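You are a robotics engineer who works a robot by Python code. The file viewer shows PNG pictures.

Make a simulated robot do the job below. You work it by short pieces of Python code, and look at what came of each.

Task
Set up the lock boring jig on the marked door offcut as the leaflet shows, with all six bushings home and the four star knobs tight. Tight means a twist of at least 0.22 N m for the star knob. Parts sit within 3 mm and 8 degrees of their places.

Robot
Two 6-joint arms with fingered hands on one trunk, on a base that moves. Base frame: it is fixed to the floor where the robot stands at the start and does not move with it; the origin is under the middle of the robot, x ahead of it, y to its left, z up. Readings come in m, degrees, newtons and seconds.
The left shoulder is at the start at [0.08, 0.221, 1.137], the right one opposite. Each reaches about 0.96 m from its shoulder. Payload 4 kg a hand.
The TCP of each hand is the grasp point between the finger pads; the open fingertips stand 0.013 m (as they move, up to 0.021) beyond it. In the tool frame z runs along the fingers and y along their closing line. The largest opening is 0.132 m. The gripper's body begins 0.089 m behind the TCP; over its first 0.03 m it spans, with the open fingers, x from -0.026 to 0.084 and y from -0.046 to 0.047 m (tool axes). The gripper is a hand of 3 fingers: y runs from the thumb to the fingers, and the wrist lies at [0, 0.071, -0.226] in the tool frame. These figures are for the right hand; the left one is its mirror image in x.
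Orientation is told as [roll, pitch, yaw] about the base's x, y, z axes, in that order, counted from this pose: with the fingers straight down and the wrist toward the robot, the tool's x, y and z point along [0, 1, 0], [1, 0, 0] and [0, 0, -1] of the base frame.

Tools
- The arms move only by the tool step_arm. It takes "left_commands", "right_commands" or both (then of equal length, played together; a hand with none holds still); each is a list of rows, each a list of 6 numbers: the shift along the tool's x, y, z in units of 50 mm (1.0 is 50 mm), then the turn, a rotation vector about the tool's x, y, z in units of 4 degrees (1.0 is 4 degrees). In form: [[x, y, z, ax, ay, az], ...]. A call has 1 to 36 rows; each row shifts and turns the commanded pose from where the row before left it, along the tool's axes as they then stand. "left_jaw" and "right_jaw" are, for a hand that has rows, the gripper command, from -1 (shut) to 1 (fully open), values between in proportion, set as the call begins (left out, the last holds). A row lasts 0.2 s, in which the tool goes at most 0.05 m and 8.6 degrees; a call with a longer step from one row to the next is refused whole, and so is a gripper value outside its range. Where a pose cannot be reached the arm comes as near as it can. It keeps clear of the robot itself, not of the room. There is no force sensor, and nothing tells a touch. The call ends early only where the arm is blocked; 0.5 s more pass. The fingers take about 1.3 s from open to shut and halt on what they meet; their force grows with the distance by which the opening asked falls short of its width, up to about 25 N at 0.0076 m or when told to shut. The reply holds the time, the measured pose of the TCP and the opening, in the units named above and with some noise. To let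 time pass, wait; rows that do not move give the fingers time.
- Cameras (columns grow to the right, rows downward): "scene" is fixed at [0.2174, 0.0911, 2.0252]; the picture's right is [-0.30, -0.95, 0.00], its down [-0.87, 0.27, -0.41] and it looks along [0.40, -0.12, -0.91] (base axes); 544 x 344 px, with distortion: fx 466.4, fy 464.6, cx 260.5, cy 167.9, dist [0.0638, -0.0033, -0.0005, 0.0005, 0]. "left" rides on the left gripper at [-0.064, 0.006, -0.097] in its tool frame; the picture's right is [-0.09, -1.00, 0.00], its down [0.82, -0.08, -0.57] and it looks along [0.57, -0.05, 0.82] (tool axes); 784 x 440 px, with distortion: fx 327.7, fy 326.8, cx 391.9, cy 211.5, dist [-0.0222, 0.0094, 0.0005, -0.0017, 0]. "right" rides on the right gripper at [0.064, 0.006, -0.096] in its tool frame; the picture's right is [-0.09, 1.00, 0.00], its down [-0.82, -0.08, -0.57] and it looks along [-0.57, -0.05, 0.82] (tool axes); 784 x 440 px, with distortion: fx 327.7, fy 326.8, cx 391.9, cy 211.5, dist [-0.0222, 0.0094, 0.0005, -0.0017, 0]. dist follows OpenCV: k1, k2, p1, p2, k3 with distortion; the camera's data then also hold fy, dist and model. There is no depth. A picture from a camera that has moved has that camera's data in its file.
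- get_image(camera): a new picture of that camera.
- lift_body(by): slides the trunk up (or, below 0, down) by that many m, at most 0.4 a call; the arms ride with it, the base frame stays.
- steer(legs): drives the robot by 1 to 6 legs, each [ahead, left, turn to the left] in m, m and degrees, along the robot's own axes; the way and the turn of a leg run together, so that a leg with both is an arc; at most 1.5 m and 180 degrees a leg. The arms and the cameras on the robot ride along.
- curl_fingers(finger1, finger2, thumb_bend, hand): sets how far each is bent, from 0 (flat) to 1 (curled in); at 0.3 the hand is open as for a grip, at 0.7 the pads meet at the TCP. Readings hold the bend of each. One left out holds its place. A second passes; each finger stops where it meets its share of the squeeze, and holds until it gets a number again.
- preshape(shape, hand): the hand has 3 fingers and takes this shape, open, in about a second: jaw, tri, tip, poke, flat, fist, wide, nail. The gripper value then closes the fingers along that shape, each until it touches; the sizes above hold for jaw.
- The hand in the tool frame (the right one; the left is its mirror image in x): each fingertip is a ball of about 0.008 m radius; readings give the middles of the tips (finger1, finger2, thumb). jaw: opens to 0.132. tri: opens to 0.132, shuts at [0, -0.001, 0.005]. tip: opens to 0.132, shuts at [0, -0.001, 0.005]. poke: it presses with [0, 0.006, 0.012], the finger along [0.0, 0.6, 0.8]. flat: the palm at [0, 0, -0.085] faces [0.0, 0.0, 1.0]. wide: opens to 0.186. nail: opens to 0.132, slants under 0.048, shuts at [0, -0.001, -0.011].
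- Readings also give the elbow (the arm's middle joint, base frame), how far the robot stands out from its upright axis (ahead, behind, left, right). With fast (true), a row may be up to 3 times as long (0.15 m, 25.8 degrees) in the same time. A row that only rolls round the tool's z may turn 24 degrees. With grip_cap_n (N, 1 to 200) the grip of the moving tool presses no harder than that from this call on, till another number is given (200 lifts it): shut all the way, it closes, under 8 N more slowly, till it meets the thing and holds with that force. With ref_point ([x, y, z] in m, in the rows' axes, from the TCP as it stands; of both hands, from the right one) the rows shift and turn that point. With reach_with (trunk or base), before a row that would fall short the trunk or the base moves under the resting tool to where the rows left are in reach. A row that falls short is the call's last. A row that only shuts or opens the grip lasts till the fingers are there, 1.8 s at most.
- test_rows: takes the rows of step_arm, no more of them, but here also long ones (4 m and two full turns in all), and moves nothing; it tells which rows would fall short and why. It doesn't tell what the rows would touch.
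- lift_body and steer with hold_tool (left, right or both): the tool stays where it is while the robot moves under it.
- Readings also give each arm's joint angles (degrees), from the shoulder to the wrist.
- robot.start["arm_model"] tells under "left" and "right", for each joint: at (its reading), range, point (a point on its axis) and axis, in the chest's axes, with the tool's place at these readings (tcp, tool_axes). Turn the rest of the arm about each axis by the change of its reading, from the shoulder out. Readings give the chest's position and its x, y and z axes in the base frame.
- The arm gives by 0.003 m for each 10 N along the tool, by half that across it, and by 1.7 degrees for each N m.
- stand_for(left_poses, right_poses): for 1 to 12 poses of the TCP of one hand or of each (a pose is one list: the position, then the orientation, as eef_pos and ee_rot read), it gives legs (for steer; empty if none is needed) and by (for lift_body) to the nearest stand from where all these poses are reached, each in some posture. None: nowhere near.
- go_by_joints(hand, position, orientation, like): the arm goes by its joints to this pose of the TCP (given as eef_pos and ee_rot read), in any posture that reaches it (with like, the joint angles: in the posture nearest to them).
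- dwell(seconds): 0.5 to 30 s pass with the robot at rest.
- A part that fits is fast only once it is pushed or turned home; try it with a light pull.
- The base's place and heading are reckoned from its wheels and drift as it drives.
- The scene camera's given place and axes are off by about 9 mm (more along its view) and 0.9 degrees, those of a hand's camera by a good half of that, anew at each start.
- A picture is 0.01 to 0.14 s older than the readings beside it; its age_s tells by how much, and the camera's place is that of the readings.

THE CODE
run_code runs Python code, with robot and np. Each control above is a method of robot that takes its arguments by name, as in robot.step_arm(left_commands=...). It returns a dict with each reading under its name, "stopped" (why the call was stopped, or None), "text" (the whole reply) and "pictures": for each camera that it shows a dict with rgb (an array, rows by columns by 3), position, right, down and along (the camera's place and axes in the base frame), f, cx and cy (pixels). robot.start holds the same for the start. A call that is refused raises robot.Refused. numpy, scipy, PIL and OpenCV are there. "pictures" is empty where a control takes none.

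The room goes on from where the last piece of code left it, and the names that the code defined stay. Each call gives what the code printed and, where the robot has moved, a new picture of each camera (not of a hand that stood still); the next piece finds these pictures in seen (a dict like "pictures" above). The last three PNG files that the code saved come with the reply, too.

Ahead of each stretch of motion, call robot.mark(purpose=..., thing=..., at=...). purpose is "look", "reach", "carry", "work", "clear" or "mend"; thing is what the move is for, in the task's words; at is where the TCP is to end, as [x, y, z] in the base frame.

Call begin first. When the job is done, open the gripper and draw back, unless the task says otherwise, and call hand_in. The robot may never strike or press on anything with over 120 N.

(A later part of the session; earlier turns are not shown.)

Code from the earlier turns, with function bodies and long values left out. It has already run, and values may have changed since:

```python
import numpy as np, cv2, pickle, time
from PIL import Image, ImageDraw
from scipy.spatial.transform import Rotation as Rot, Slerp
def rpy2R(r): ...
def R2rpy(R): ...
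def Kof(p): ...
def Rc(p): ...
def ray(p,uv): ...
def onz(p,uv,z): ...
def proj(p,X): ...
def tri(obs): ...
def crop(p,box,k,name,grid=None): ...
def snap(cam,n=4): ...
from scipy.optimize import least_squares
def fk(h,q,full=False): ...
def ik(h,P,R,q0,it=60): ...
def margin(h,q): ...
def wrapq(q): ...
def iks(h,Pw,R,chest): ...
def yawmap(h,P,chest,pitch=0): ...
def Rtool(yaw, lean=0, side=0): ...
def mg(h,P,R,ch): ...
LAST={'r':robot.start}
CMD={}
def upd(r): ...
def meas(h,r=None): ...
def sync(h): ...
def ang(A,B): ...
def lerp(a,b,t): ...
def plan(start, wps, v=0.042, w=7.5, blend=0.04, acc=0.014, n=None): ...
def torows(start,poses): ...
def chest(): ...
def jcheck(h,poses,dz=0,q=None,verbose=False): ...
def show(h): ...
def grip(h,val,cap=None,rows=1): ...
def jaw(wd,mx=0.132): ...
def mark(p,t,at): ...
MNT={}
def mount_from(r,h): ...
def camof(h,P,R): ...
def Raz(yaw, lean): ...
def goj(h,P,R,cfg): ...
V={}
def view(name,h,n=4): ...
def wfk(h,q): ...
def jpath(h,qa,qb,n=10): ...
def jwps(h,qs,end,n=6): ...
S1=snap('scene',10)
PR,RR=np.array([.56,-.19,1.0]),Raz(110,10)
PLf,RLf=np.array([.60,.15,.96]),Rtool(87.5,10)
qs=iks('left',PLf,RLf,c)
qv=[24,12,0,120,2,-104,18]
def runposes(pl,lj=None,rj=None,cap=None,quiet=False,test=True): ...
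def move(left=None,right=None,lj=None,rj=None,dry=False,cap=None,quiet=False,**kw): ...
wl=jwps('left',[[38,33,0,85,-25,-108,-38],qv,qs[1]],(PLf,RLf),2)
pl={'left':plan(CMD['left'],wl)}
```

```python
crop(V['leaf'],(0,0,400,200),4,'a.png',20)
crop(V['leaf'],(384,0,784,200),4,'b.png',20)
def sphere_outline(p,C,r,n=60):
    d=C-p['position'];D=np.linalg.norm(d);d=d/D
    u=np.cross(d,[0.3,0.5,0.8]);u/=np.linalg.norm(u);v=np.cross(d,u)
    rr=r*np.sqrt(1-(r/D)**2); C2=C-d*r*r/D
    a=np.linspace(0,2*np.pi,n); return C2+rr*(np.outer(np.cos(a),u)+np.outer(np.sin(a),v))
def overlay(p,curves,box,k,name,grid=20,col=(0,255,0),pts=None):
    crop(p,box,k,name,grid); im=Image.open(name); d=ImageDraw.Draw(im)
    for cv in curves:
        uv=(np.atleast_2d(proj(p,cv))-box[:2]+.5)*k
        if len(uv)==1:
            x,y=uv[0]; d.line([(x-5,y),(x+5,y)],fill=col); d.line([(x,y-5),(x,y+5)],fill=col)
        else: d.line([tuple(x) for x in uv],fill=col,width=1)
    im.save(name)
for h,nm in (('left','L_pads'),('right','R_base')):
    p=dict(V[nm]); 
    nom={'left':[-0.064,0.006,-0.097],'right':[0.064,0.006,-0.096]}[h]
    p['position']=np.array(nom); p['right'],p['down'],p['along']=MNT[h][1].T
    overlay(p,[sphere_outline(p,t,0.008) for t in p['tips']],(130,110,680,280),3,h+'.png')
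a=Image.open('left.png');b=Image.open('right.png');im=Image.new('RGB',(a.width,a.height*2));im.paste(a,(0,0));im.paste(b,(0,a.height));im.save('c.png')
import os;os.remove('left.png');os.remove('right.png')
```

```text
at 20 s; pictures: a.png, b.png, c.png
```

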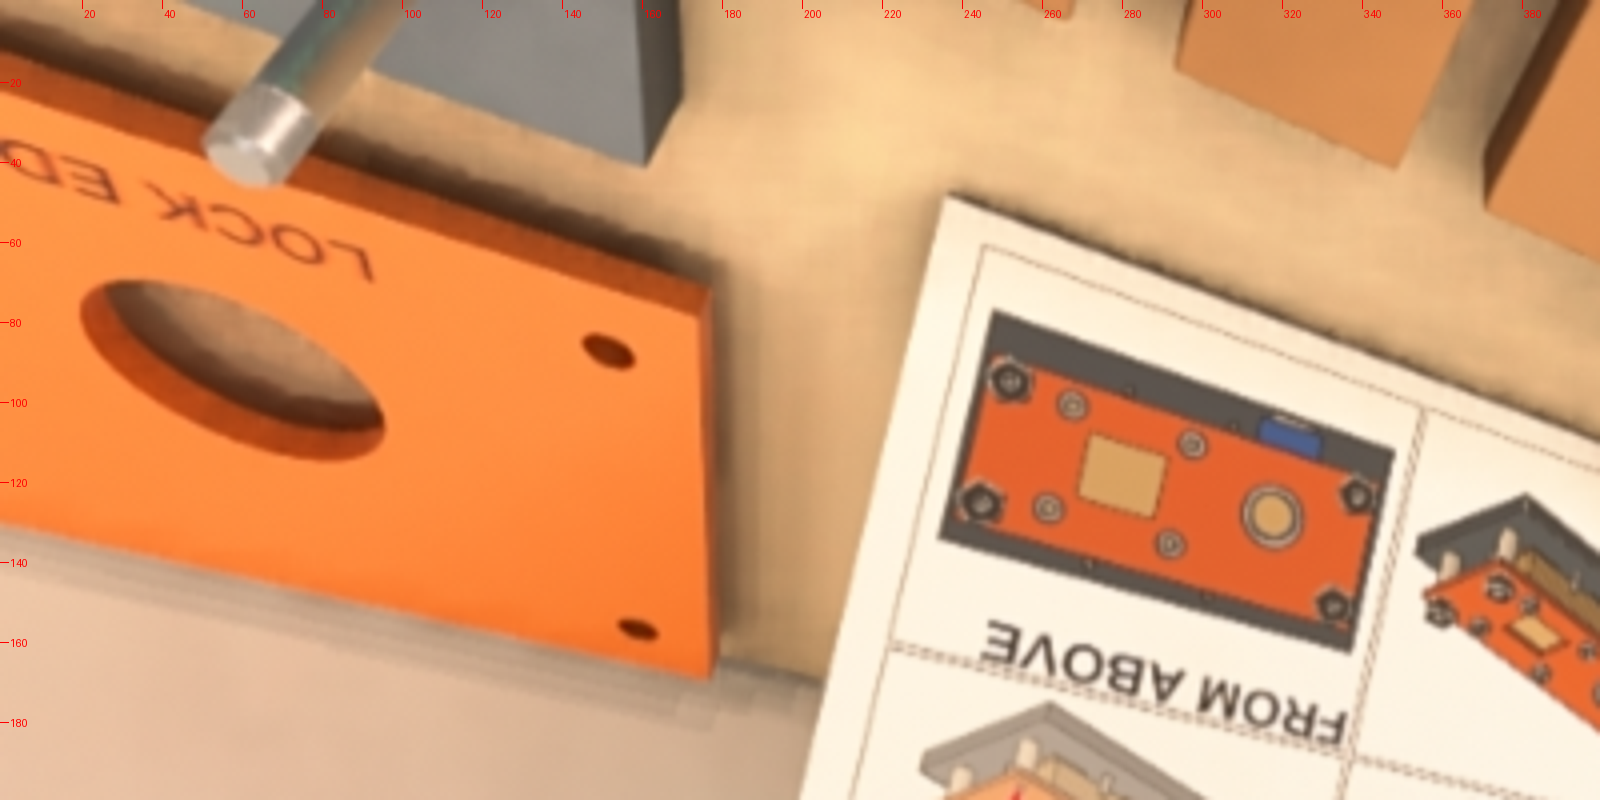

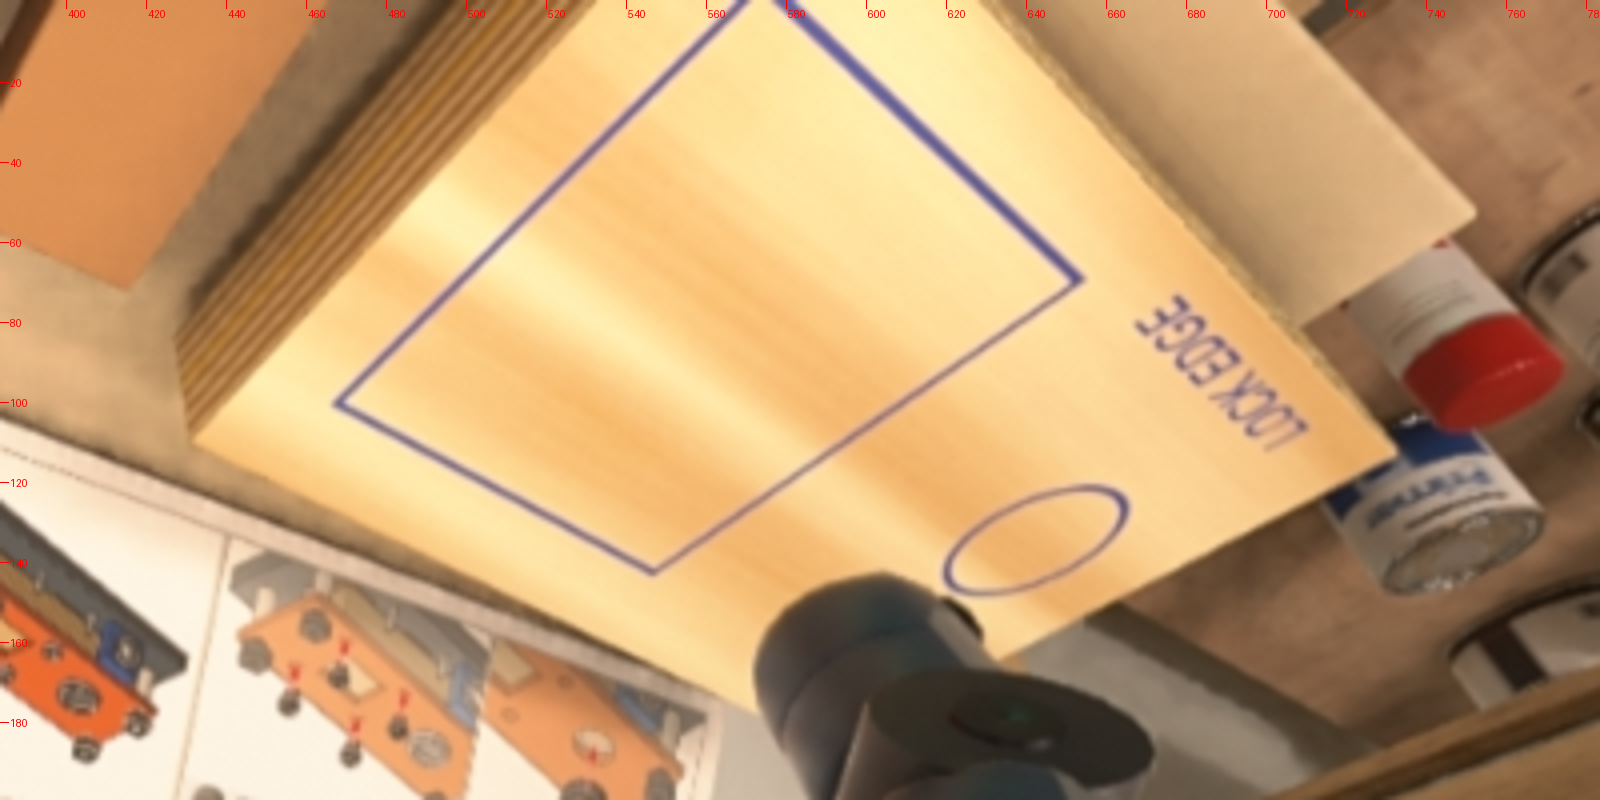

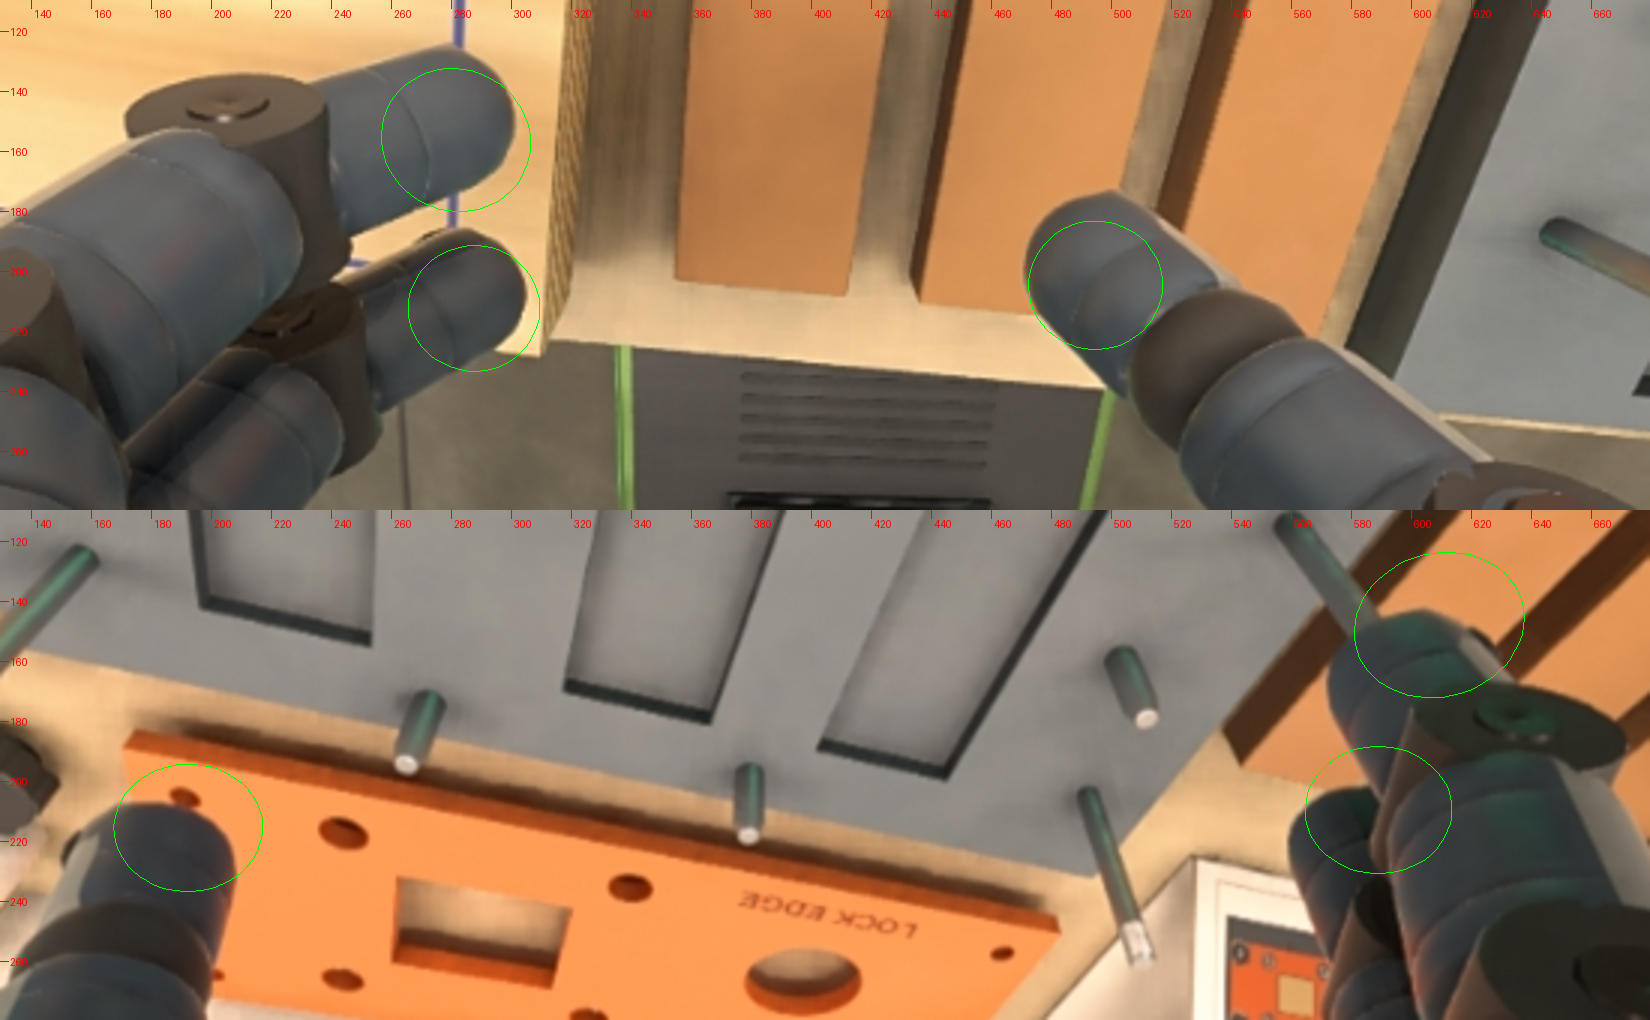

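```python
from scipy.sparse import lil_matrix
NOM={'left':np.array([-0.064,0.006,-0.097]),'right':np.array([0.064,0.006,-0.096])}
def orth(M):
    u,s,vt=np.linalg.svd(M); return u@vt
Mr=orth((MNT['right'][1]+np.diag([-1,1,1])@MNT['left'][1]@np.diag([-1,1,1]))/2)
NOMR={'right':Mr,'left':np.diag([-1,1,1])@Mr@np.diag([-1,1,1])}
V['S']=S1; S1['h']='scene'
OBS={}   # (view,name)->(uv,sigma)
TIP=[]   # (hand, xyz tool, uv, sigma)
def add(vn,box,k,d,s=0.5):
    for n,xy in d.items(): OBS[(vn,n)]=(np.array(xy)/k-0.5+np.array(box[:2]),s)
add('R_base',(0,0),4,dict(k3BR=(787,573),k3BL=(1016,623),k2FR=(1385,118),k2BR=(1271,682),k2BL=(1468,726),pinR=(623,347),pinBR=(1062,778),pinBL=(1518,874),stBR=(428,718),sbBR=(631,503),oFR=(685,755),oFRb=(700,732),cFR=(767,825),sFR=(978,871),sFL=(1361,944),sBR=(977,1066),sBL=(1305,1118),qFR=(1050,928),qFL=(1283,970),qBR=(1043,1043),qBL=(1256,1079),bu2=(160,195),bu3=(345,461),sp2=(309,710),sp3=(440,996),kn4=(487,821),blFR=(48,1079),blFL=(307,1112),blBL=(335,1154),blBR=(88,1121)))
add('R_base',(384,0),4,dict(k2FL=(112,206),pinFL=(205,187),pinL=(513,717),slFR=(355,54),slFL=(657,172),slBL=(579,301),slBR=(291,200),k1FR=(296,267),k1FL=(519,344),k1BL=(247,801),k1BR=(72,761),bFL=(1009,235),bBL=(444,929),sbFL=(703,458),sbBL=(435,819),stBL=(509,1039),oFL=(400,1002),cFL=(320,1031),cBL=(187,1200),oBL=(213,1229),lfR=(575,901),p3FR=(1023,339),p3BR=(638,780),p3FRb=(972,301),p3FL=(1188,405),p2FR=(1256,433),p2FL=(1407,493),p1FR=(1469,513),dqBR=(1358,987)))
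add('L_pads',(260,0),3,dict(p1BL=(320,70),p1BR=(533,96),p1FL=(286,609),p1FR=(458,626),p2BL=(623,108),p2BR=(826,134),p2FL=(531,632),p2BLb=(603,116),p3BL=(912,146),p3BR=(1105,172),p3BLb=(873,151),dqBR=(77,108),dFR=(151,686),pinL=(1466,375),stFL=(1440,688),sbFL=(1168,564),sbBL=(1385,80),k1FL=(1325,609),k1FR=(1490,629),slBL=(1284,646),slBR=(1488,667),slFL=(1241,725),slFR=(1439,743)))
add('leaf',(0,0),4,dict(bBL=(646,167),bBLb=(684,99),stBL=(245,157),oFL=(699,316),oFLb=(712,286),oBL=(711,682),cFL=(609,351),cBL=(638,629),lfR=(947,196),p3BL=(1071,20),p2BR=(1175,68),p2BL=(1396,169),p1BR=(1486,210)))
add('leaf',(384,0),4,dict(p1BL=(126,291),dBR=(192,441),dBRb=(175,342),dqBR=(339,404),dqBL=(653,572),dqFL=(1077,280),dFL=(1398,455),tFL=(1477,212)))
add('S',(225,75),6,dict(cBL=(92,350),cFL=(143,536),cBR=(677,214),cFR=(745,392),sBL=(393,299),sBR=(587,255),sFL=(445,457),sFR=(644,410),qBL=(440,323),qBR=(566,294),qFR=(597,386),qFL=(472,417),oFL=(119,577),pinL=(293,769),pinFL=(562,872),pinFR=(759,823),pinR=(852,632),pinBR=(648,524),pinBL=(440,574),stFL=(285,857),stBL=(221,639),stBR=(868,486),stFR=(954,690),k1BL=(317,656),k1BR=(412,634),k1FR=(489,874),k2BL=(484,619),k2BR=(576,594),k2FR=(657,830),k3BL=(688,567),k3BR=(781,545),k3FR=(868,777),slBL=(384,925),slBR=(507,895),slFR=(521,940),slFL=(398,972),bFL=(259,1036),bBL=(152,641),bFR=(1012,838),
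  bu1=(1023,700),bu2=(1005,587),bu3=(941,506),bu4=(747,198),sp1=(1149,730),sp2=(928,397),sp3=(856,226),sp4=(822,144),kn1=(1152,650),kn2=(1107,545),kn3=(1062,445),kn4=(862,327),blBR=(990,72),blBL=(882,96),eb=(1023,339),big=(971,245)),0.4)
add('S',(70,190),6,dict(dqBL=(364,246),dqBR=(612,199),dqFR=(637,413),dqFL=(381,466),dBR=(652,143),dFR=(692,444),dFL=(89,570),dBL=(78,248),p1BL=(712,170),p1BR=(802,147),p1FR=(858,398),p1FL=(762,422),p2BL=(846,135),p2BR=(936,114),p2FR=(996,361),p2FL=(902,385),p3BL=(980,102),p3BR=(1068,82),p3FR=(1133,324),p3FL=(1040,348),tFL=(123,673)),0.5)
tl=V['L_pads']['tips'];tr=V['R_base']['tips']
for h,T,xy in (('left',tl,[(441,121),(461,294),(1094,265)]),('right',tr,[(1413,175),(1361,341),(160,359)])):
    for t,q in zip(T,xy): TIP.append((h,t,np.array(q)/3-.5+[130,110],2.0))
ZG={'base':lambda n:n[:2] in('k1','k2','k3','sl','sb') and n[-1]!='b' or n in('bFL','bBL','bFR','bBR'),
    'bench':lambda n:n[-1]=='b' and n!='eb' and n[0] in 'bpdo' or n=='tFL',
    'pad':lambda n:n[:2] in('p1','p2','p3') and n[-1]!='b','pin':lambda n:n[:3]=='pin','stud':lambda n:n[:2]=='st',
    'orange':lambda n:n in('oFR','oFL','oBL','oBR','cFR','cFL','cBR','cBL','sFR','sFL','sBR','sBL','qFR','qFL','qBR','qBL'),
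    'door':lambda n:n[0]=='d' and n[-1]!='b','bu':lambda n:n[:2]=='bu','sp':lambda n:n[:2]=='sp','kn':lambda n:n[:2]=='kn','bl':lambda n:n[:2]=='bl'}
VERT=[('stBL','sbBL'),('stFL','sbFL'),('stBR','sbBR'),('stFR','sbFR'),('bBL','bBLb'),('oFL','oFLb'),('oFR','oFRb'),('p3FR','p3FRb'),('p2BL','p2BLb'),('p3BL','p3BLb'),('dBR','dBRb')]
PT={};CAL={h:np.zeros(6) for h in('left','right','scene')};VD={};ZZ={}
def rv(x): return Rot.from_rotvec(x).as_matrix()
def toolpose(p):
    h=p['h'];P,R=p['meas']; R2=Rc(p)@NOMR[h].T; Rm=lerp((P,R),(P,R2),.5)[1]; P2=p['position']-Rm@NOM[h]
    return (P+P2)/2,Rm
def pj(p,C,M,X):
    Y=(X-C)@M; x=Y[:,0]/Y[:,2];y=Y[:,1]/Y[:,2];r2=x*x+y*y;k1,k2,p1,p2,k3=p['dist'];f=1+k1*r2+k2*r2*r2
    return np.c_[p['f']*(x*f+2*p1*x*y+p2*(r2+2*x*x))+p['cx'],p['fy']*(y*f+p1*(r2+2*y*y)+2*p2*x*y)+p['cy']]
def campose(p,cal,d):
    h=p['h']
    if h=='scene': return p['position']+cal[:3],rv(cal[3:])@Rc(p)
    if 'tp' not in p: p['tp']=toolpose(p)
    P,R=p['tp'];P=P+d[:3];R=rv(d[3:])@R
    return P+R@(NOM[h]+cal[:3]),R@rv(cal[3:])@NOMR[h]
def cam(vn):
    p=V[vn];C,M=campose(p,CAL[p['h']],VD.get(vn,np.zeros(6)));q=dict(p);q['position']=C;q['right'],q['down'],q['along']=M.T;return q
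def tcam(vn):
    p=V[vn];h=p['h'];q=dict(p);q['position']=NOM[h]+CAL[h][:3];q['right'],q['down'],q['along']=(rv(CAL[h][3:])@NOMR[h]).T;return q
def tpose(vn):
    p=V[vn]
    if 'tp' not in p: p['tp']=toolpose(p)
    d=VD.get(vn,np.zeros(6));return p['tp'][0]+d[:3],rv(d[3:])@p['tp'][1]
def ba(report=1.5):
    names=sorted({n for v,n in OBS}); views=sorted({v for v,n in OBS}); ni={n:i for i,n in enumerate(names)}
    for n in names:
        if n not in PT:
            o=[(cam(v),OBS[(v,m)][0]) for v,m in OBS if m==n]
            PT[n]=onz(o[0][0],o[0][1],0.85)
    gs=list(ZG); gi={g:[ni[n] for n in names if ZG[g](n)] for g in gs}
    ob={v:([ni[n] for (w,n) in OBS if w==v],np.array([OBS[k][0] for k in OBS if k[0]==v]),np.array([OBS[k][1] for k in OBS if k[0]==v])) for v in views}
    hs=['left','right','scene']; nv=len(views)
    x0=np.r_[np.concatenate([CAL[h] for h in hs]),np.concatenate([VD.get(v,np.zeros(6)) for v in views]),[ZZ.get(g,.85) for g in gs],np.concatenate([PT[n] for n in names])]
    vt=[(ni[a],ni[b]) for a,b in VERT if a in ni and b in ni]
    def un(x): return dict(zip(hs,x[:18].reshape(3,6))),dict(zip(views,x[18:18+6*nv].reshape(-1,6))),x[18+6*nv:18+6*nv+len(gs)],x[18+6*nv+len(gs):].reshape(-1,3)
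    d2=np.radians(1)
    def res(x):
        cal,vd,z,X=un(x);r=[]
        for v in views:
            C,M=campose(V[v],cal[V[v]['h']],vd[v]);i,uv,s=ob[v]
            r.append(((pj(V[v],C,M,X[i])-uv)/s[:,None]).ravel())
            r.append(vd[v]/np.r_[[.0006]*3,[.13*d2]*3]/V[v].get('loose',1))
        for h,t,uv,s in TIP:
            r.append((pj(robot.start['pictures'][h],NOM[h]+cal[h][:3],rv(cal[h][3:])@NOMR[h],t[None])[0]-uv)/s)
        for h in hs: r.append(cal[h]/(np.r_[[.012]*3,[1*d2]*3] if h=='scene' else np.r_[[.004]*3,[.4*d2]*3]))
        for k,g in enumerate(gs): r.append((X[gi[g],2]-z[k])/.0002)
        r.append((z-.85)/1); r.append((X[:,2]-.85)/.5)
        for a,b in vt: r.append((X[a,:2]-X[b,:2])/.0002)
        return np.concatenate(r)
    s=least_squares(res,x0,x_scale=1e-3,loss='soft_l1',f_scale=2,max_nfev=25)
    cal,vd,z,X=un(s.x);CAL.update(cal);VD.update(vd);ZZ.update(zip(gs,z));PT.update(zip(names,X))
    cov=np.linalg.pinv(s.jac.T@s.jac);sd=np.sqrt(np.diag(cov))
    print('cost',round(s.cost,1),'n',len(s.fun)-len(x0))
    for k,h in enumerate(hs): print(h,(cal[h][:3]*1000).round(1),np.degrees(cal[h][3:]).round(2),'sd',(sd[6*k:6*k+3]*1000).round(1),np.degrees(sd[6*k+3:6*k+6]).round(2))
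    for v in views: print(' ',v,(vd[v][:3]*1000).round(1),np.degrees(vd[v][3:]).round(2))
    print({g:round(float(ZZ[g]),4) for g in gs})
    for (v,n),(uv,sg) in OBS.items():
        e=proj(cam(v),PT[n])-uv
        if np.linalg.norm(e)>report: print('  res',v,n,e.round(1))
    for h,t,uv,s_ in TIP: print('  tip',h,(pj(robot.start['pictures'][h],NOM[h]+cal[h][:3],rv(cal[h][3:])@NOMR[h],t[None])[0]-uv).round(1),end='')
    print()
t=time.time();ba();print(time.time()-t)
for n in sorted(PT): print(n,PT[n],end=' | ')
```

```text
cost 641.2 n 294
left [ 3.  -1.2  1.1] [ 0.15 -0.19 -0.41] sd [0.8 0.7 0.9] [0.2  0.24 0.23]
right [3.2 3.4 5.1] [ 0.08 -0.21 -0.12] sd [0.7 0.7 0.6] [0.15 0.18 0.21]
scene [-7.5  7.3 23. ] [ 0.02 -0.39 -0.36] sd [6.2 6.2 5.7] [0.28 0.29 0.21]
  L_pads [ 0.8 -1.4 -0.5] [-0.02 -0.1   0.07]
  R_base [ 2.1 -2.   0.2] [-0.04  0.02  0.27]
  S [-0.  0. -0.] [-0. -0. -0.]
  leaf [ 0.1  0.7 -0.4] [ 0.12 -0.01 -0.15]
{'base': 0.8428, 'bench': 0.8266, 'pad': 0.8382, 'pin': 0.8698, 'stud': 0.9115, 'orange': 0.8425, 'door': 0.8638, 'bu': 0.8483, 'sp': 0.8532, 'kn': 0.8497, 'bl': 0.8494}
  res R_base sbBR [3.  9.4]
  res R_base oFRb [ 2.7 -4. ]
  res R_base pinL [-0.4 -1.5]
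  res R_base sbFL [-2.7 -1.2]
  res R_base p3FR [-1.3 -0.9]
  res R_base p3FRb [2.9 1.9]
  res R_base dqBR [-1.8 -0.6]
  res L_pads p2BLb [ 1.9 -0.6]
  res L_pads p3BLb [ 3.2 -0.2]
  res L_pads pinL [-4.5 -0.6]
  res L_pads stFL [-1.9  2. ]
  res L_pads sbFL [ 1.7 -0.5]
  res leaf bBLb [-2.2  3.5]
  res leaf stBL [-1.1  1.8]
  res leaf oFL [-1.3  0.9]
  res leaf oFLb [ 0.7 -3.3]
  res leaf dBRb [ 0.1 -1.8]
  res S bu2 [-1.2  0.9]
  res S sp2 [ 0.7 -2.9]
  res S sp3 [ 0.2 -4.4]
  res S kn4 [-0.6  1.8]
  res S blBR [  3. -15.]
  res S blBL [  1.1 -14.6]
  res S tFL [ 4.4 -2.5]
  tip left [-1.   0.2]  tip left [-1.4  0.5]  tip left [-1.5  3.3]  tip right [ 3.9 -4.1]  tip right [1.  1.2]  tip right [-0.6 -0.1]
9.991961240768433
bBL [ 0.712 -0.028  0.843] | bBLb [ 0.7118 -0.0279  0.8265] | bFL [ 0.5183 -0.0185  0.8428] | bFR [ 0.501  -0.3688  0.8429] | big [ 0.7868 -0.4741  0.856 ] | blBL [ 0.934  -0.4954  0.8495] | blBR [ 0.9298 -0.5602  0.8495] | blFL [ 0.9114 -0.496   0.8494] | blFR [ 0.9091 -0.5617  0.8494] | bu1 [ 0.5595 -0.3997  0.8484] | bu2 [ 0.6129 -0.4117  0.8483] | bu3 [ 0.6598 -0.4013  0.8483] | bu4 [ 0.8501 -0.3833  0.8484] | cBL [ 0.8689 -0.0472  0.8425] | cBR [ 0.8549 -0.3485  0.8425] | cFL [ 0.765  -0.0412  0.8424] | cFR [ 0.7507 -0.3423  0.8426] | dBL [0.7044 0.4316 0.8638] | dBR [0.6767 0.185  0.8637] | dBRb [0.6769 0.1851 0.8268] | dFL [0.5648 0.45   0.8638] | dFR [0.5342 0.199  0.8638] | dqBL [0.6663 0.3156 0.8638] | dqBR [0.6525 0.207  0.8641] | dqFL [0.5677 0.3266 0.8638] | dqFR [0.5574 0.2181 0.8638] | eb [ 0.7307 -0.4763  0.8553] | k1BL [ 0.6809 -0.0993  0.8429] | k1BR [ 0.6787 -0.1451  0.8429] | k1FL [ 0.5591 -0.093   0.8428] | k1FR [ 0.5563 -0.1387  0.8428] | k2BL [ 0.6761 -0.1797  0.8429] | k2BR [ 0.6745 -0.2253  0.8429] | k2FL [ 0.5547 -0.1735  0.8429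] | k2FR [ 0.5525 -0.2191  0.8429] | k3BL [ 0.6717 -0.2804  0.8429] | k3BR [ 0.67   -0.3263  0.8429] | k3FR [ 0.5477 -0.3192  0.8429] | kn1 [ 0.5639 -0.4656  0.8497] | kn2 [ 0.6192 -0.4693  0.8497] | kn3 [ 0.674  -0.472   0.8497] | kn4 [ 0.7585 -0.4039  0.8497] | lfR [0.7134 0.0201 0.8217] | oBL [ 0.8868 -0.0309  0.8425] | oFL [ 0.7485 -0.0236  0.8423] | oFLb [ 0.7486 -0.0237  0.8268] | oFR [ 0.732  -0.3585  0.8424] | oFRb [ 0.7321 -0.3586  0.8268] | p1BL [0.6633 0.1641 0.8383] | p1BR [0.6611 0.1211 0.8383] | p1FL [0.5438 0.1702 0.8383] | p1FR [0.5412 0.1265 0.8381] | p2BL [0.6598 0.1024 0.8383] | p2BLb [0.6596 0.1026 0.8266] | p2BR [0.6577 0.0588 0.8382] | p2FL [0.5406 0.1079 0.8382] | p2FR [0.538  0.0643 0.8382] | p3BL [0.6564 0.0406 0.8383] | p3BLb [0.6563 0.0409 0.8265] | p3BR [ 0.6545 -0.0031  0.8381] | p3FL [0.5368 0.0453 0.8383] | p3FR [0.5339 0.0008 0.8384] | p3FRb [0.5339 0.0006 0.8265] | pinBL [ 0.6947 -0.1629  0.8697] | pinBR [ 0.6894 -0.2641  0.8697] | pinFL [ 0.5401 -0.1649  0.8697] | pinFR [ 0.5354 -0.2562  0.8697] | pinL [ 0.6214 -0.0671  0.8682] | pinR [ 0.6088 -0.3323  0.8697] | qBL [ 0.8323 -0.2142  0.8425] | qBR [ 0.8287 -0.2778  0.8426] | qFL [ 0.7773 -0.2117  0.8425] | qFR [ 0.7745 -0.2748  0.8425] | sBL [ 0.8513 -0.1969  0.8425] | sBR [ 0.8461 -0.2972  0.8425] | sFL [ 0.7608 -0.1921  0.8425] | sFR [ 0.7556 -0.2923  0.8425] | sbBL [ 0.6745 -0.0512  0.8428] | sbBR [ 0.6693 -0.3539  0.8426] | sbFL [ 0.5698 -0.0482  0.8429] | slBL [ 0.5487 -0.0866  0.8429] | slBR [ 0.5458 -0.144   0.8428] | slFL [ 0.5254 -0.0854  0.8428] | slFR [ 0.5225 -0.1428  0.8429] | sp1 [ 0.5275 -0.4455  0.8532] | sp2 [ 0.7246 -0.4269  0.8532] | sp3 [ 0.8299 -0.433   0.8532] | sp4 [ 0.8659 -0.4294  0.8532] | stBL [ 0.6745 -0.0513  0.9119] | stBR [ 0.6603 -0.3539  0.9112] | stFL [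 0.57   -0.0458  0.9118] | stFR [ 0.5577 -0.3498  0.9114] | tFL [0.5295 0.44   0.8266] |
at 20 s; pictures: none, as the robot has not moved
```

```python
ZG['bench']=lambda n:(n[-1]=='b' and n[0] in 'bpd') 
def reinit(names=None):
    for n in names or {n for v,n in OBS}:
        o=[(cam(v),OBS[(v,m)][0]) for v,m in OBS if m==n]
        if len(o)>1: PT[n]=tri(o)[0]
    for g in ZG:
        zs=[PT[n][2] for n in PT if ZG[g](n) and sum(m==n for v,m in OBS)>1]
        if zs:
            ZZ[g]=np.median(zs)
            for n in PT:
                o=[(v,m) for v,m in OBS if m==n]
                if ZG[g](n) and len(o)==1: PT[n]=onz(cam(o[0][0]),OBS[o[0]][0],ZZ[g])
reinit()
t=time.time();ba(1.0);print(time.time()-t)
for n in sorted(PT): print(n,PT[n],end=' | ')
```

```text
cost 68.9 n 291
left [ 4.8 -0.5  1. ] [ 0.5  -0.68 -0.12] sd [0.7 0.6 0.8] [0.19 0.21 0.17]
right [3.4 4.2 4.5] [ 0.07 -0.09  0.11] sd [0.6 0.6 0.6] [0.14 0.16 0.15]
scene [-8.8  2.  22.8] [ 0.37 -0.4  -0.56] sd [5.5 5.3 3.9] [0.24 0.26 0.15]
  L_pads [-0.3 -0.4 -0.2] [-0.05 -0.06  0.02]
  R_base [-0.  -0.1  0. ] [-0.05 -0.05 -0.03]
  S [ 0.  0. -0.] [ 0. -0. -0.]
  leaf [0.3 0.5 0.1] [0.07 0.05 0.01]
{'base': 0.8444, 'bench': 0.8218, 'pad': 0.8388, 'pin': 0.8719, 'stud': 0.9123, 'orange': 0.8411, 'door': 0.8657, 'bu': 0.8395, 'sp': 0.8668, 'kn': 0.8415, 'bl': 0.8847}
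  res leaf dBR [0.2 1.1]
  res leaf dBRb [-0.2 -6.5]
  tip left [-0.8 -1.2]  tip left [-1. -0.]  tip left [0.3 0.9]  tip right [ 1.  -4.4]  tip right [-1.1  0.8]  tip right [-0.8  0.7]
7.958949565887451
bBL [ 0.7105 -0.028   0.8444] | bBLb [ 0.7106 -0.0279  0.8218] | bFL [ 0.5167 -0.017   0.8444] | bFR [ 0.4974 -0.3662  0.8444] | big [ 0.7851 -0.4753  0.85  ] | blBL [ 0.8605 -0.453   0.8847] | blBR [ 0.8566 -0.5081  0.8846] | blFL [ 0.8392 -0.4519  0.8847] | blFR [ 0.8368 -0.5075  0.8847] | bu1 [ 0.5584 -0.4014  0.8395] | bu2 [ 0.613  -0.4177  0.8395] | bu3 [ 0.6617 -0.4072  0.8395] | bu4 [ 0.8508 -0.3859  0.8395] | cBL [ 0.869  -0.0476  0.8411] | cBR [ 0.8522 -0.3486  0.8411] | cFL [ 0.7647 -0.0414  0.8411] | cFR [ 0.7482 -0.3426  0.8411] | dBL [0.7034 0.4317 0.8657] | dBR [0.6744 0.1846 0.8655] | dBRb [0.6746 0.1847 0.8219] | dFL [0.5636 0.4484 0.8657] | dFR [0.5348 0.1996 0.8657] | dqBL [0.6643 0.3142 0.8657] | dqBR [0.6516 0.2067 0.8658] | dqFL [0.5664 0.3257 0.8657] | dqFR [0.5556 0.2187 0.8657] | eb [ 0.7284 -0.477   0.85  ] | k1BL [ 0.6778 -0.0987  0.8444] | k1BR [ 0.6752 -0.1442  0.8444] | k1FL [ 0.5567 -0.0913  0.8444] | k1FR [ 0.5535 -0.1369  0.8444] | k2BL [ 0.6723 -0.1786  0.8444] | k2BR [ 0.6703 -0.224   0.8444] | k2FL [ 0.5517 -0.1713  0.8444] | k2FR [ 0.549  -0.2168  0.8444] | k3BL [ 0.6671 -0.2787  0.8444] | k3BR [ 0.665  -0.3244  0.8444] | k3FR [ 0.5441 -0.3171  0.8444] | kn1 [ 0.5624 -0.4672  0.8415] | kn2 [ 0.6179 -0.4711  0.8415] | kn3 [ 0.6729 -0.474   0.8415] | kn4 [ 0.7629 -0.4099  0.8415] | lfR [0.7119 0.0203 0.8223] | oBL [ 0.8875 -0.0312  0.8411] | oFL [ 0.7471 -0.0232  0.8411] | oFLb [ 0.7471 -0.0232  0.8313] | oFR [ 0.728  -0.3577  0.8411] | oFRb [ 0.728  -0.3578  0.8328] | p1BL [0.6624 0.1643 0.8388] | p1BR [0.6599 0.1213 0.8388] | p1FL [0.5435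 0.1712 0.8388] | p1FR [0.5408 0.1278 0.8388] | p2BL [0.6586 0.1024 0.8388] | p2BLb [0.6585 0.1025 0.8218] | p2BR [0.6562 0.059  0.8388] | p2FL [0.54   0.1092 0.8389] | p2FR [0.5373 0.0662 0.8388] | p3BL [0.655  0.0404 0.8388] | p3BLb [0.6549 0.0405 0.8218] | p3BR [ 0.6525 -0.0029  0.8388] | p3FL [0.5359 0.0472 0.8388] | p3FR [0.5331 0.0043 0.8389] | p3FRb [0.5331 0.0042 0.8217] | pinBL [ 0.6899 -0.1622  0.8719] | pinBR [ 0.6838 -0.2623  0.8719] | pinFL [ 0.5369 -0.1629  0.8719] | pinFR [ 0.5313 -0.2536  0.8719] | pinL [ 0.6187 -0.0666  0.8719] | pinR [ 0.6035 -0.3293  0.8719] | qBL [ 0.8311 -0.2145  0.8412] | qBR [ 0.8271 -0.2783  0.8412] | qFL [ 0.776  -0.2115  0.8411] | qFR [ 0.7728 -0.2749  0.8411] | sBL [ 0.8503 -0.1972  0.8411] | sBR [ 0.8443 -0.298   0.8411] | sFL [ 0.7595 -0.1916  0.8411] | sFR [ 0.7536 -0.2923  0.8411] | sbBL [ 0.672  -0.0505  0.8445] | sbBR [ 0.6544 -0.3514  0.8445] | sbFL [ 0.568  -0.0449  0.8446] | slBL [ 0.5464 -0.0848  0.8444] | slBR [ 0.543  -0.142   0.8445] | slFL [ 0.5233 -0.0834  0.8444] | slFR [ 0.5199 -0.1406  0.8445] | sp1 [ 0.52   -0.4369  0.8668] | sp2 [ 0.7059 -0.4135  0.8668] | sp3 [ 0.8046 -0.4198  0.8668] | sp4 [ 0.8536 -0.4221  0.8668] | stBL [ 0.672  -0.0505  0.9123] | stBR [ 0.6543 -0.3514  0.9122] | stFL [ 0.5681 -0.045   0.9123] | stFR [ 0.5508 -0.3454  0.9123] | tFL [0.5293 0.4557 0.8164] |
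at 20 s; pictures: none, as the robot has not moved
```

```python
def onx(p,uv,x):
    d=ray(p,uv);o=np.array(p['position']);return (o+d*((x-o[0])/d[:,0])[:,None]).squeeze()
tc=tcam('L_pads')
print('w=.06 finger joints',onx(tc,[(205,145),(90,208)],-0.023), 'thumb',onx(tc,[(660,292)],-0.012),onx(tc,[(533,236)],0))
tc2=tcam('R_base')
print('w=.132',onx(tc2,[(635,178),(679,266)],0.023),'thumb',onx(tc2,[(106,333)],0.012),onx(tc2,[(166,255)],0))
crop(V['L_pads'],(0,100,784,440),2,'a.png',20)
print(V['L_pads']['tips'])
```

```text
w=.06 finger joints [[-0.023   0.0479 -0.0194]
 [-0.023   0.0544 -0.0484]] thumb [-0.012  -0.0566 -0.0498] [ 0.     -0.045  -0.0172]
w=.132 [[ 0.023   0.066  -0.0217]
 [ 0.023   0.056  -0.0512]] thumb [ 0.012  -0.0564 -0.0498] [ 0.     -0.072  -0.0109]
[[-0.0123  0.0384  0.0046]
 [ 0.0116  0.0387  0.0053]
 [ 0.0003 -0.0386  0.0042]]
at 20 s; pictures: a.png
```

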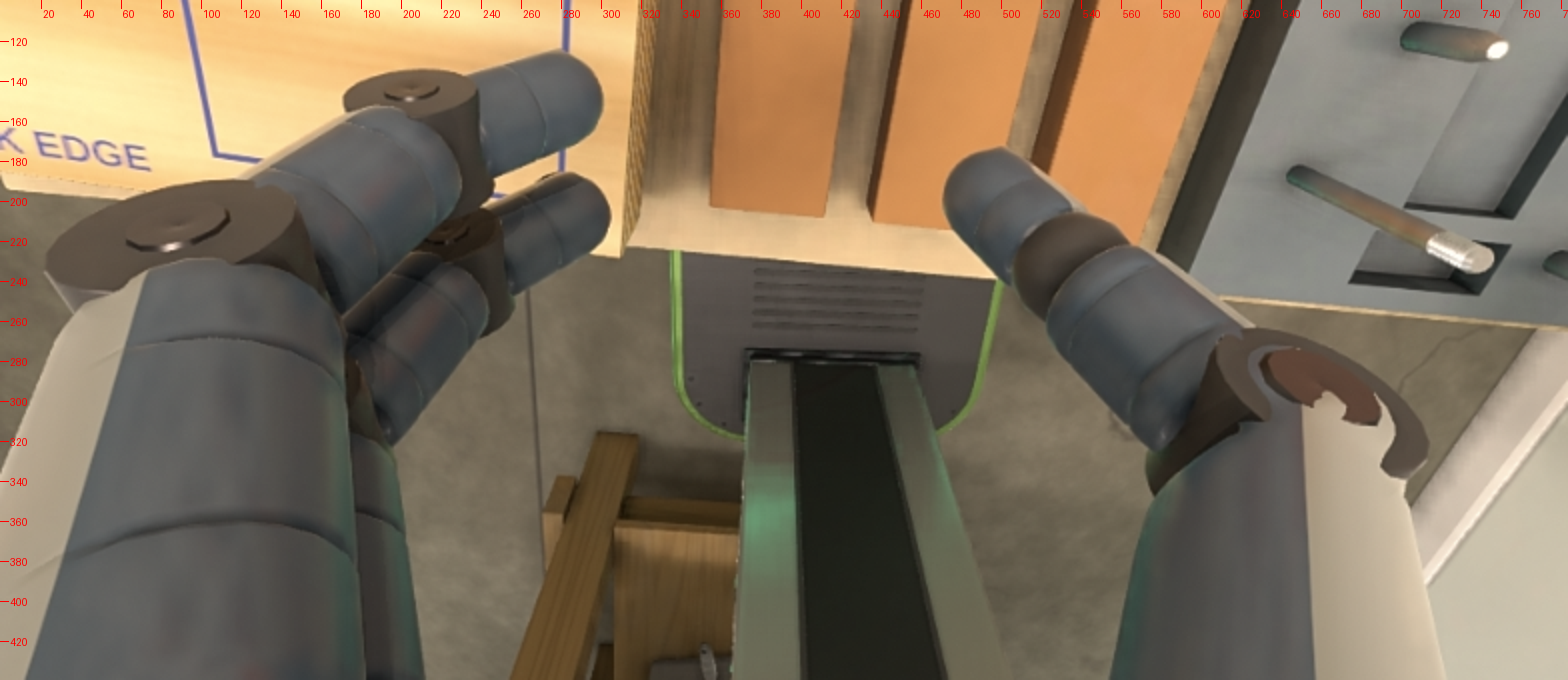

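```python
def cen(pre,suf=('FL','FR','BL','BR')): return np.mean([PT[pre+s] for s in suf],0)
def yaw_of(a,b): d=PT[b]-PT[a]; return np.degrees(np.arctan2(d[1],d[0]))
for p_ in ('p1','p2','p3','k1','k2'): print(p_,cen(p_),yaw_of(p_+'FL',p_+'BL'),yaw_of(p_+'FR',p_+'BR'))
def zon(p,uv,X):  # height on the vertical through X seen at uv
    zs=np.linspace(X[2]-.08,X[2]+.08,1601); e=np.linalg.norm(proj(p,np.c_[np.full((len(zs),2),X[:2]),zs])-uv,axis=1); return zs[e.argmin()].round(4),e.min().round(1)
c_=cam('R_base')
print('pocket floor',zon(c_,np.array([1014,603])/4-.5,PT['k3BL']),zon(c_,np.array([797,553])/4-.5,PT['k3BR']),'slot floor',zon(c_,np.array([556,272])/4-.5+[384,0],PT['slBL']))
YB=-3.25
RP=Rtool(90+YB)
p3=cen('p3')
mark('reach','pad',[p3[0],p3[1],0.84])
move(left=[([p3[0],p3[1]+.01,.92],RP),([p3[0],p3[1],.862],RP)],right=[([.56,-.50,1.0],Raz(112,8))],lj=jaw(0.048))
view('L_p3','left');view('R_parts','right')
def rect(pre,suf=('FL','FR','BR','BL','FL')): return densify([PT[pre+s] for s in suf])
def densify(P,n=8): P=np.array(P); return np.concatenate([np.linspace(P[i],P[i+1],n) for i in range(len(P)-1)])
overlay(cam('L_p3'),[rect('p3'),rect('p2'),rect('p1')],(0,0,784,440),2,'a.png',20)
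```

```text
p1 [0.6016 0.1461 0.8388] -3.3102245972705617 -3.1038874197138693
p2 [0.598  0.0842 0.8388] -3.294763580675342 -3.47119834023636
p3 [0.5941 0.0223 0.8388] -3.268536970597611 -3.4256060008553297
k1 [ 0.6158 -0.1178  0.8444] -3.509487254616052 -3.4150438872128634
k2 [ 0.6108 -0.1977  0.8444] -3.471887778607559 -3.409820006254138
pocket floor (np.float64(0.8385), np.float64(2.5)) (np.float64(0.8377), np.float64(0.8)) slot floor (np.float64(0.8309), np.float64(0.3))
right rows 10 margin,step,q (np.float64(-4.4), np.float64(7.6), array([ 40.6,  12.5,   0. , 117.4, 168.4,  90.7,  25.9]))
right hand would fall short: row 8, 10 (row 8: joint 4 at its end (1 is at the shoulder); short by 0.013 m and 1.0 degrees; another posture of the arm reaches the last pose; with reach_with the robot looks for a place from which the rows are in reach)
left fingertips at the last pose, as now bent (base frame): [[0.606, 0.058, 0.858], [0.582, 0.059, 0.858], [0.59, -0.018, 0.859]]
right fingertips at the last pose, as now bent (base frame): [[0.52, -0.435, 0.992], [0.542, -0.426, 0.995], [0.586, -0.569, 0.994]]
Traceback (most recent call last):
  File "code29", line 13, in <module>
    move(left=[([p3[0],p3[1]+.01,.92],RP),([p3[0],p3[1],.862],RP)],right=[([.56,-.50,1.0],Raz(112,8))],lj=jaw(0.048))
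    ~~~~^^^^^^^^^^^^^^^^^^^^^^^^^^^^^^^^^^^^^^^^^^^^^^^^^^^^^^^^^^^^^^^^^^^^^^^^^^^^^^^^^^^^^^^^^^^^^^^^^^^^^^^^^^^^^
  File "code23", line 30, in move
    return runposes(pl,lj,rj,cap,quiet)
  File "code23", line 8, in runposes
    if 'fall short' in t: print(t); raise Exception('would fall short')
                                    ^^^^^^^^^^^^^^^^^^^^^^^^^^^^^^^^^^^
Exception: would fall short
at 20 s; pictures: scene
```

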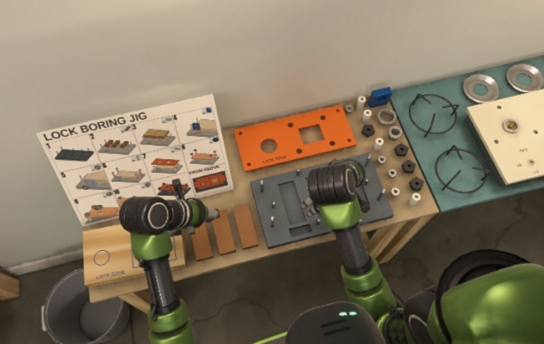

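```python
move(left=[([p3[0],p3[1]+.01,.92],RP),([p3[0],p3[1],.862],RP)],right=[([.57,-.50,1.0],Raz(98,8))],lj=jaw(0.048))
view('L_p3','left');view('R_parts','right')
def densify(P,n=8): P=np.array(P); return np.concatenate([np.linspace(P[i],P[i+1],n) for i in range(len(P)-1)])
def rect(pre,suf=('FL','FR','BR','BL','FL')): return densify([PT[pre+s] for s in suf])
overlay(cam('L_p3'),[rect('p3'),rect('p2'),rect('p1')],(0,0,784,440),2,'a.png',20)
crop(V['R_parts'],(250,0,650,320),4,'b.png',20)
```

```text
left t 23.1 P [0.5917 0.0189 0.8629] rpy [-0.1, -0.1, 87.0] w 0.0484 err mm [-2.4 -3.4  0.9] deg [ 0.1 -0.1  0.2] q [-23.3, 8.4, 0.0, 98.9, 36.9, -90.7, 116.3] chest [0.1202, 0.0388, 1.3904]
right t 23.1 P [ 0.5676 -0.5004  0.9983] rpy [-7.7, -0.4, 98.2] w 0.1319 err mm [-2.4 -0.4 -1.7] deg [0.4 0.4 0.2] q [37.7, 13.7, 0.0, 115.8, 158.2, 94.2, 38.4] chest [0.1202, 0.0388, 1.3904]
at 23 s; pictures: scene, right, left, a.png, b.png
```

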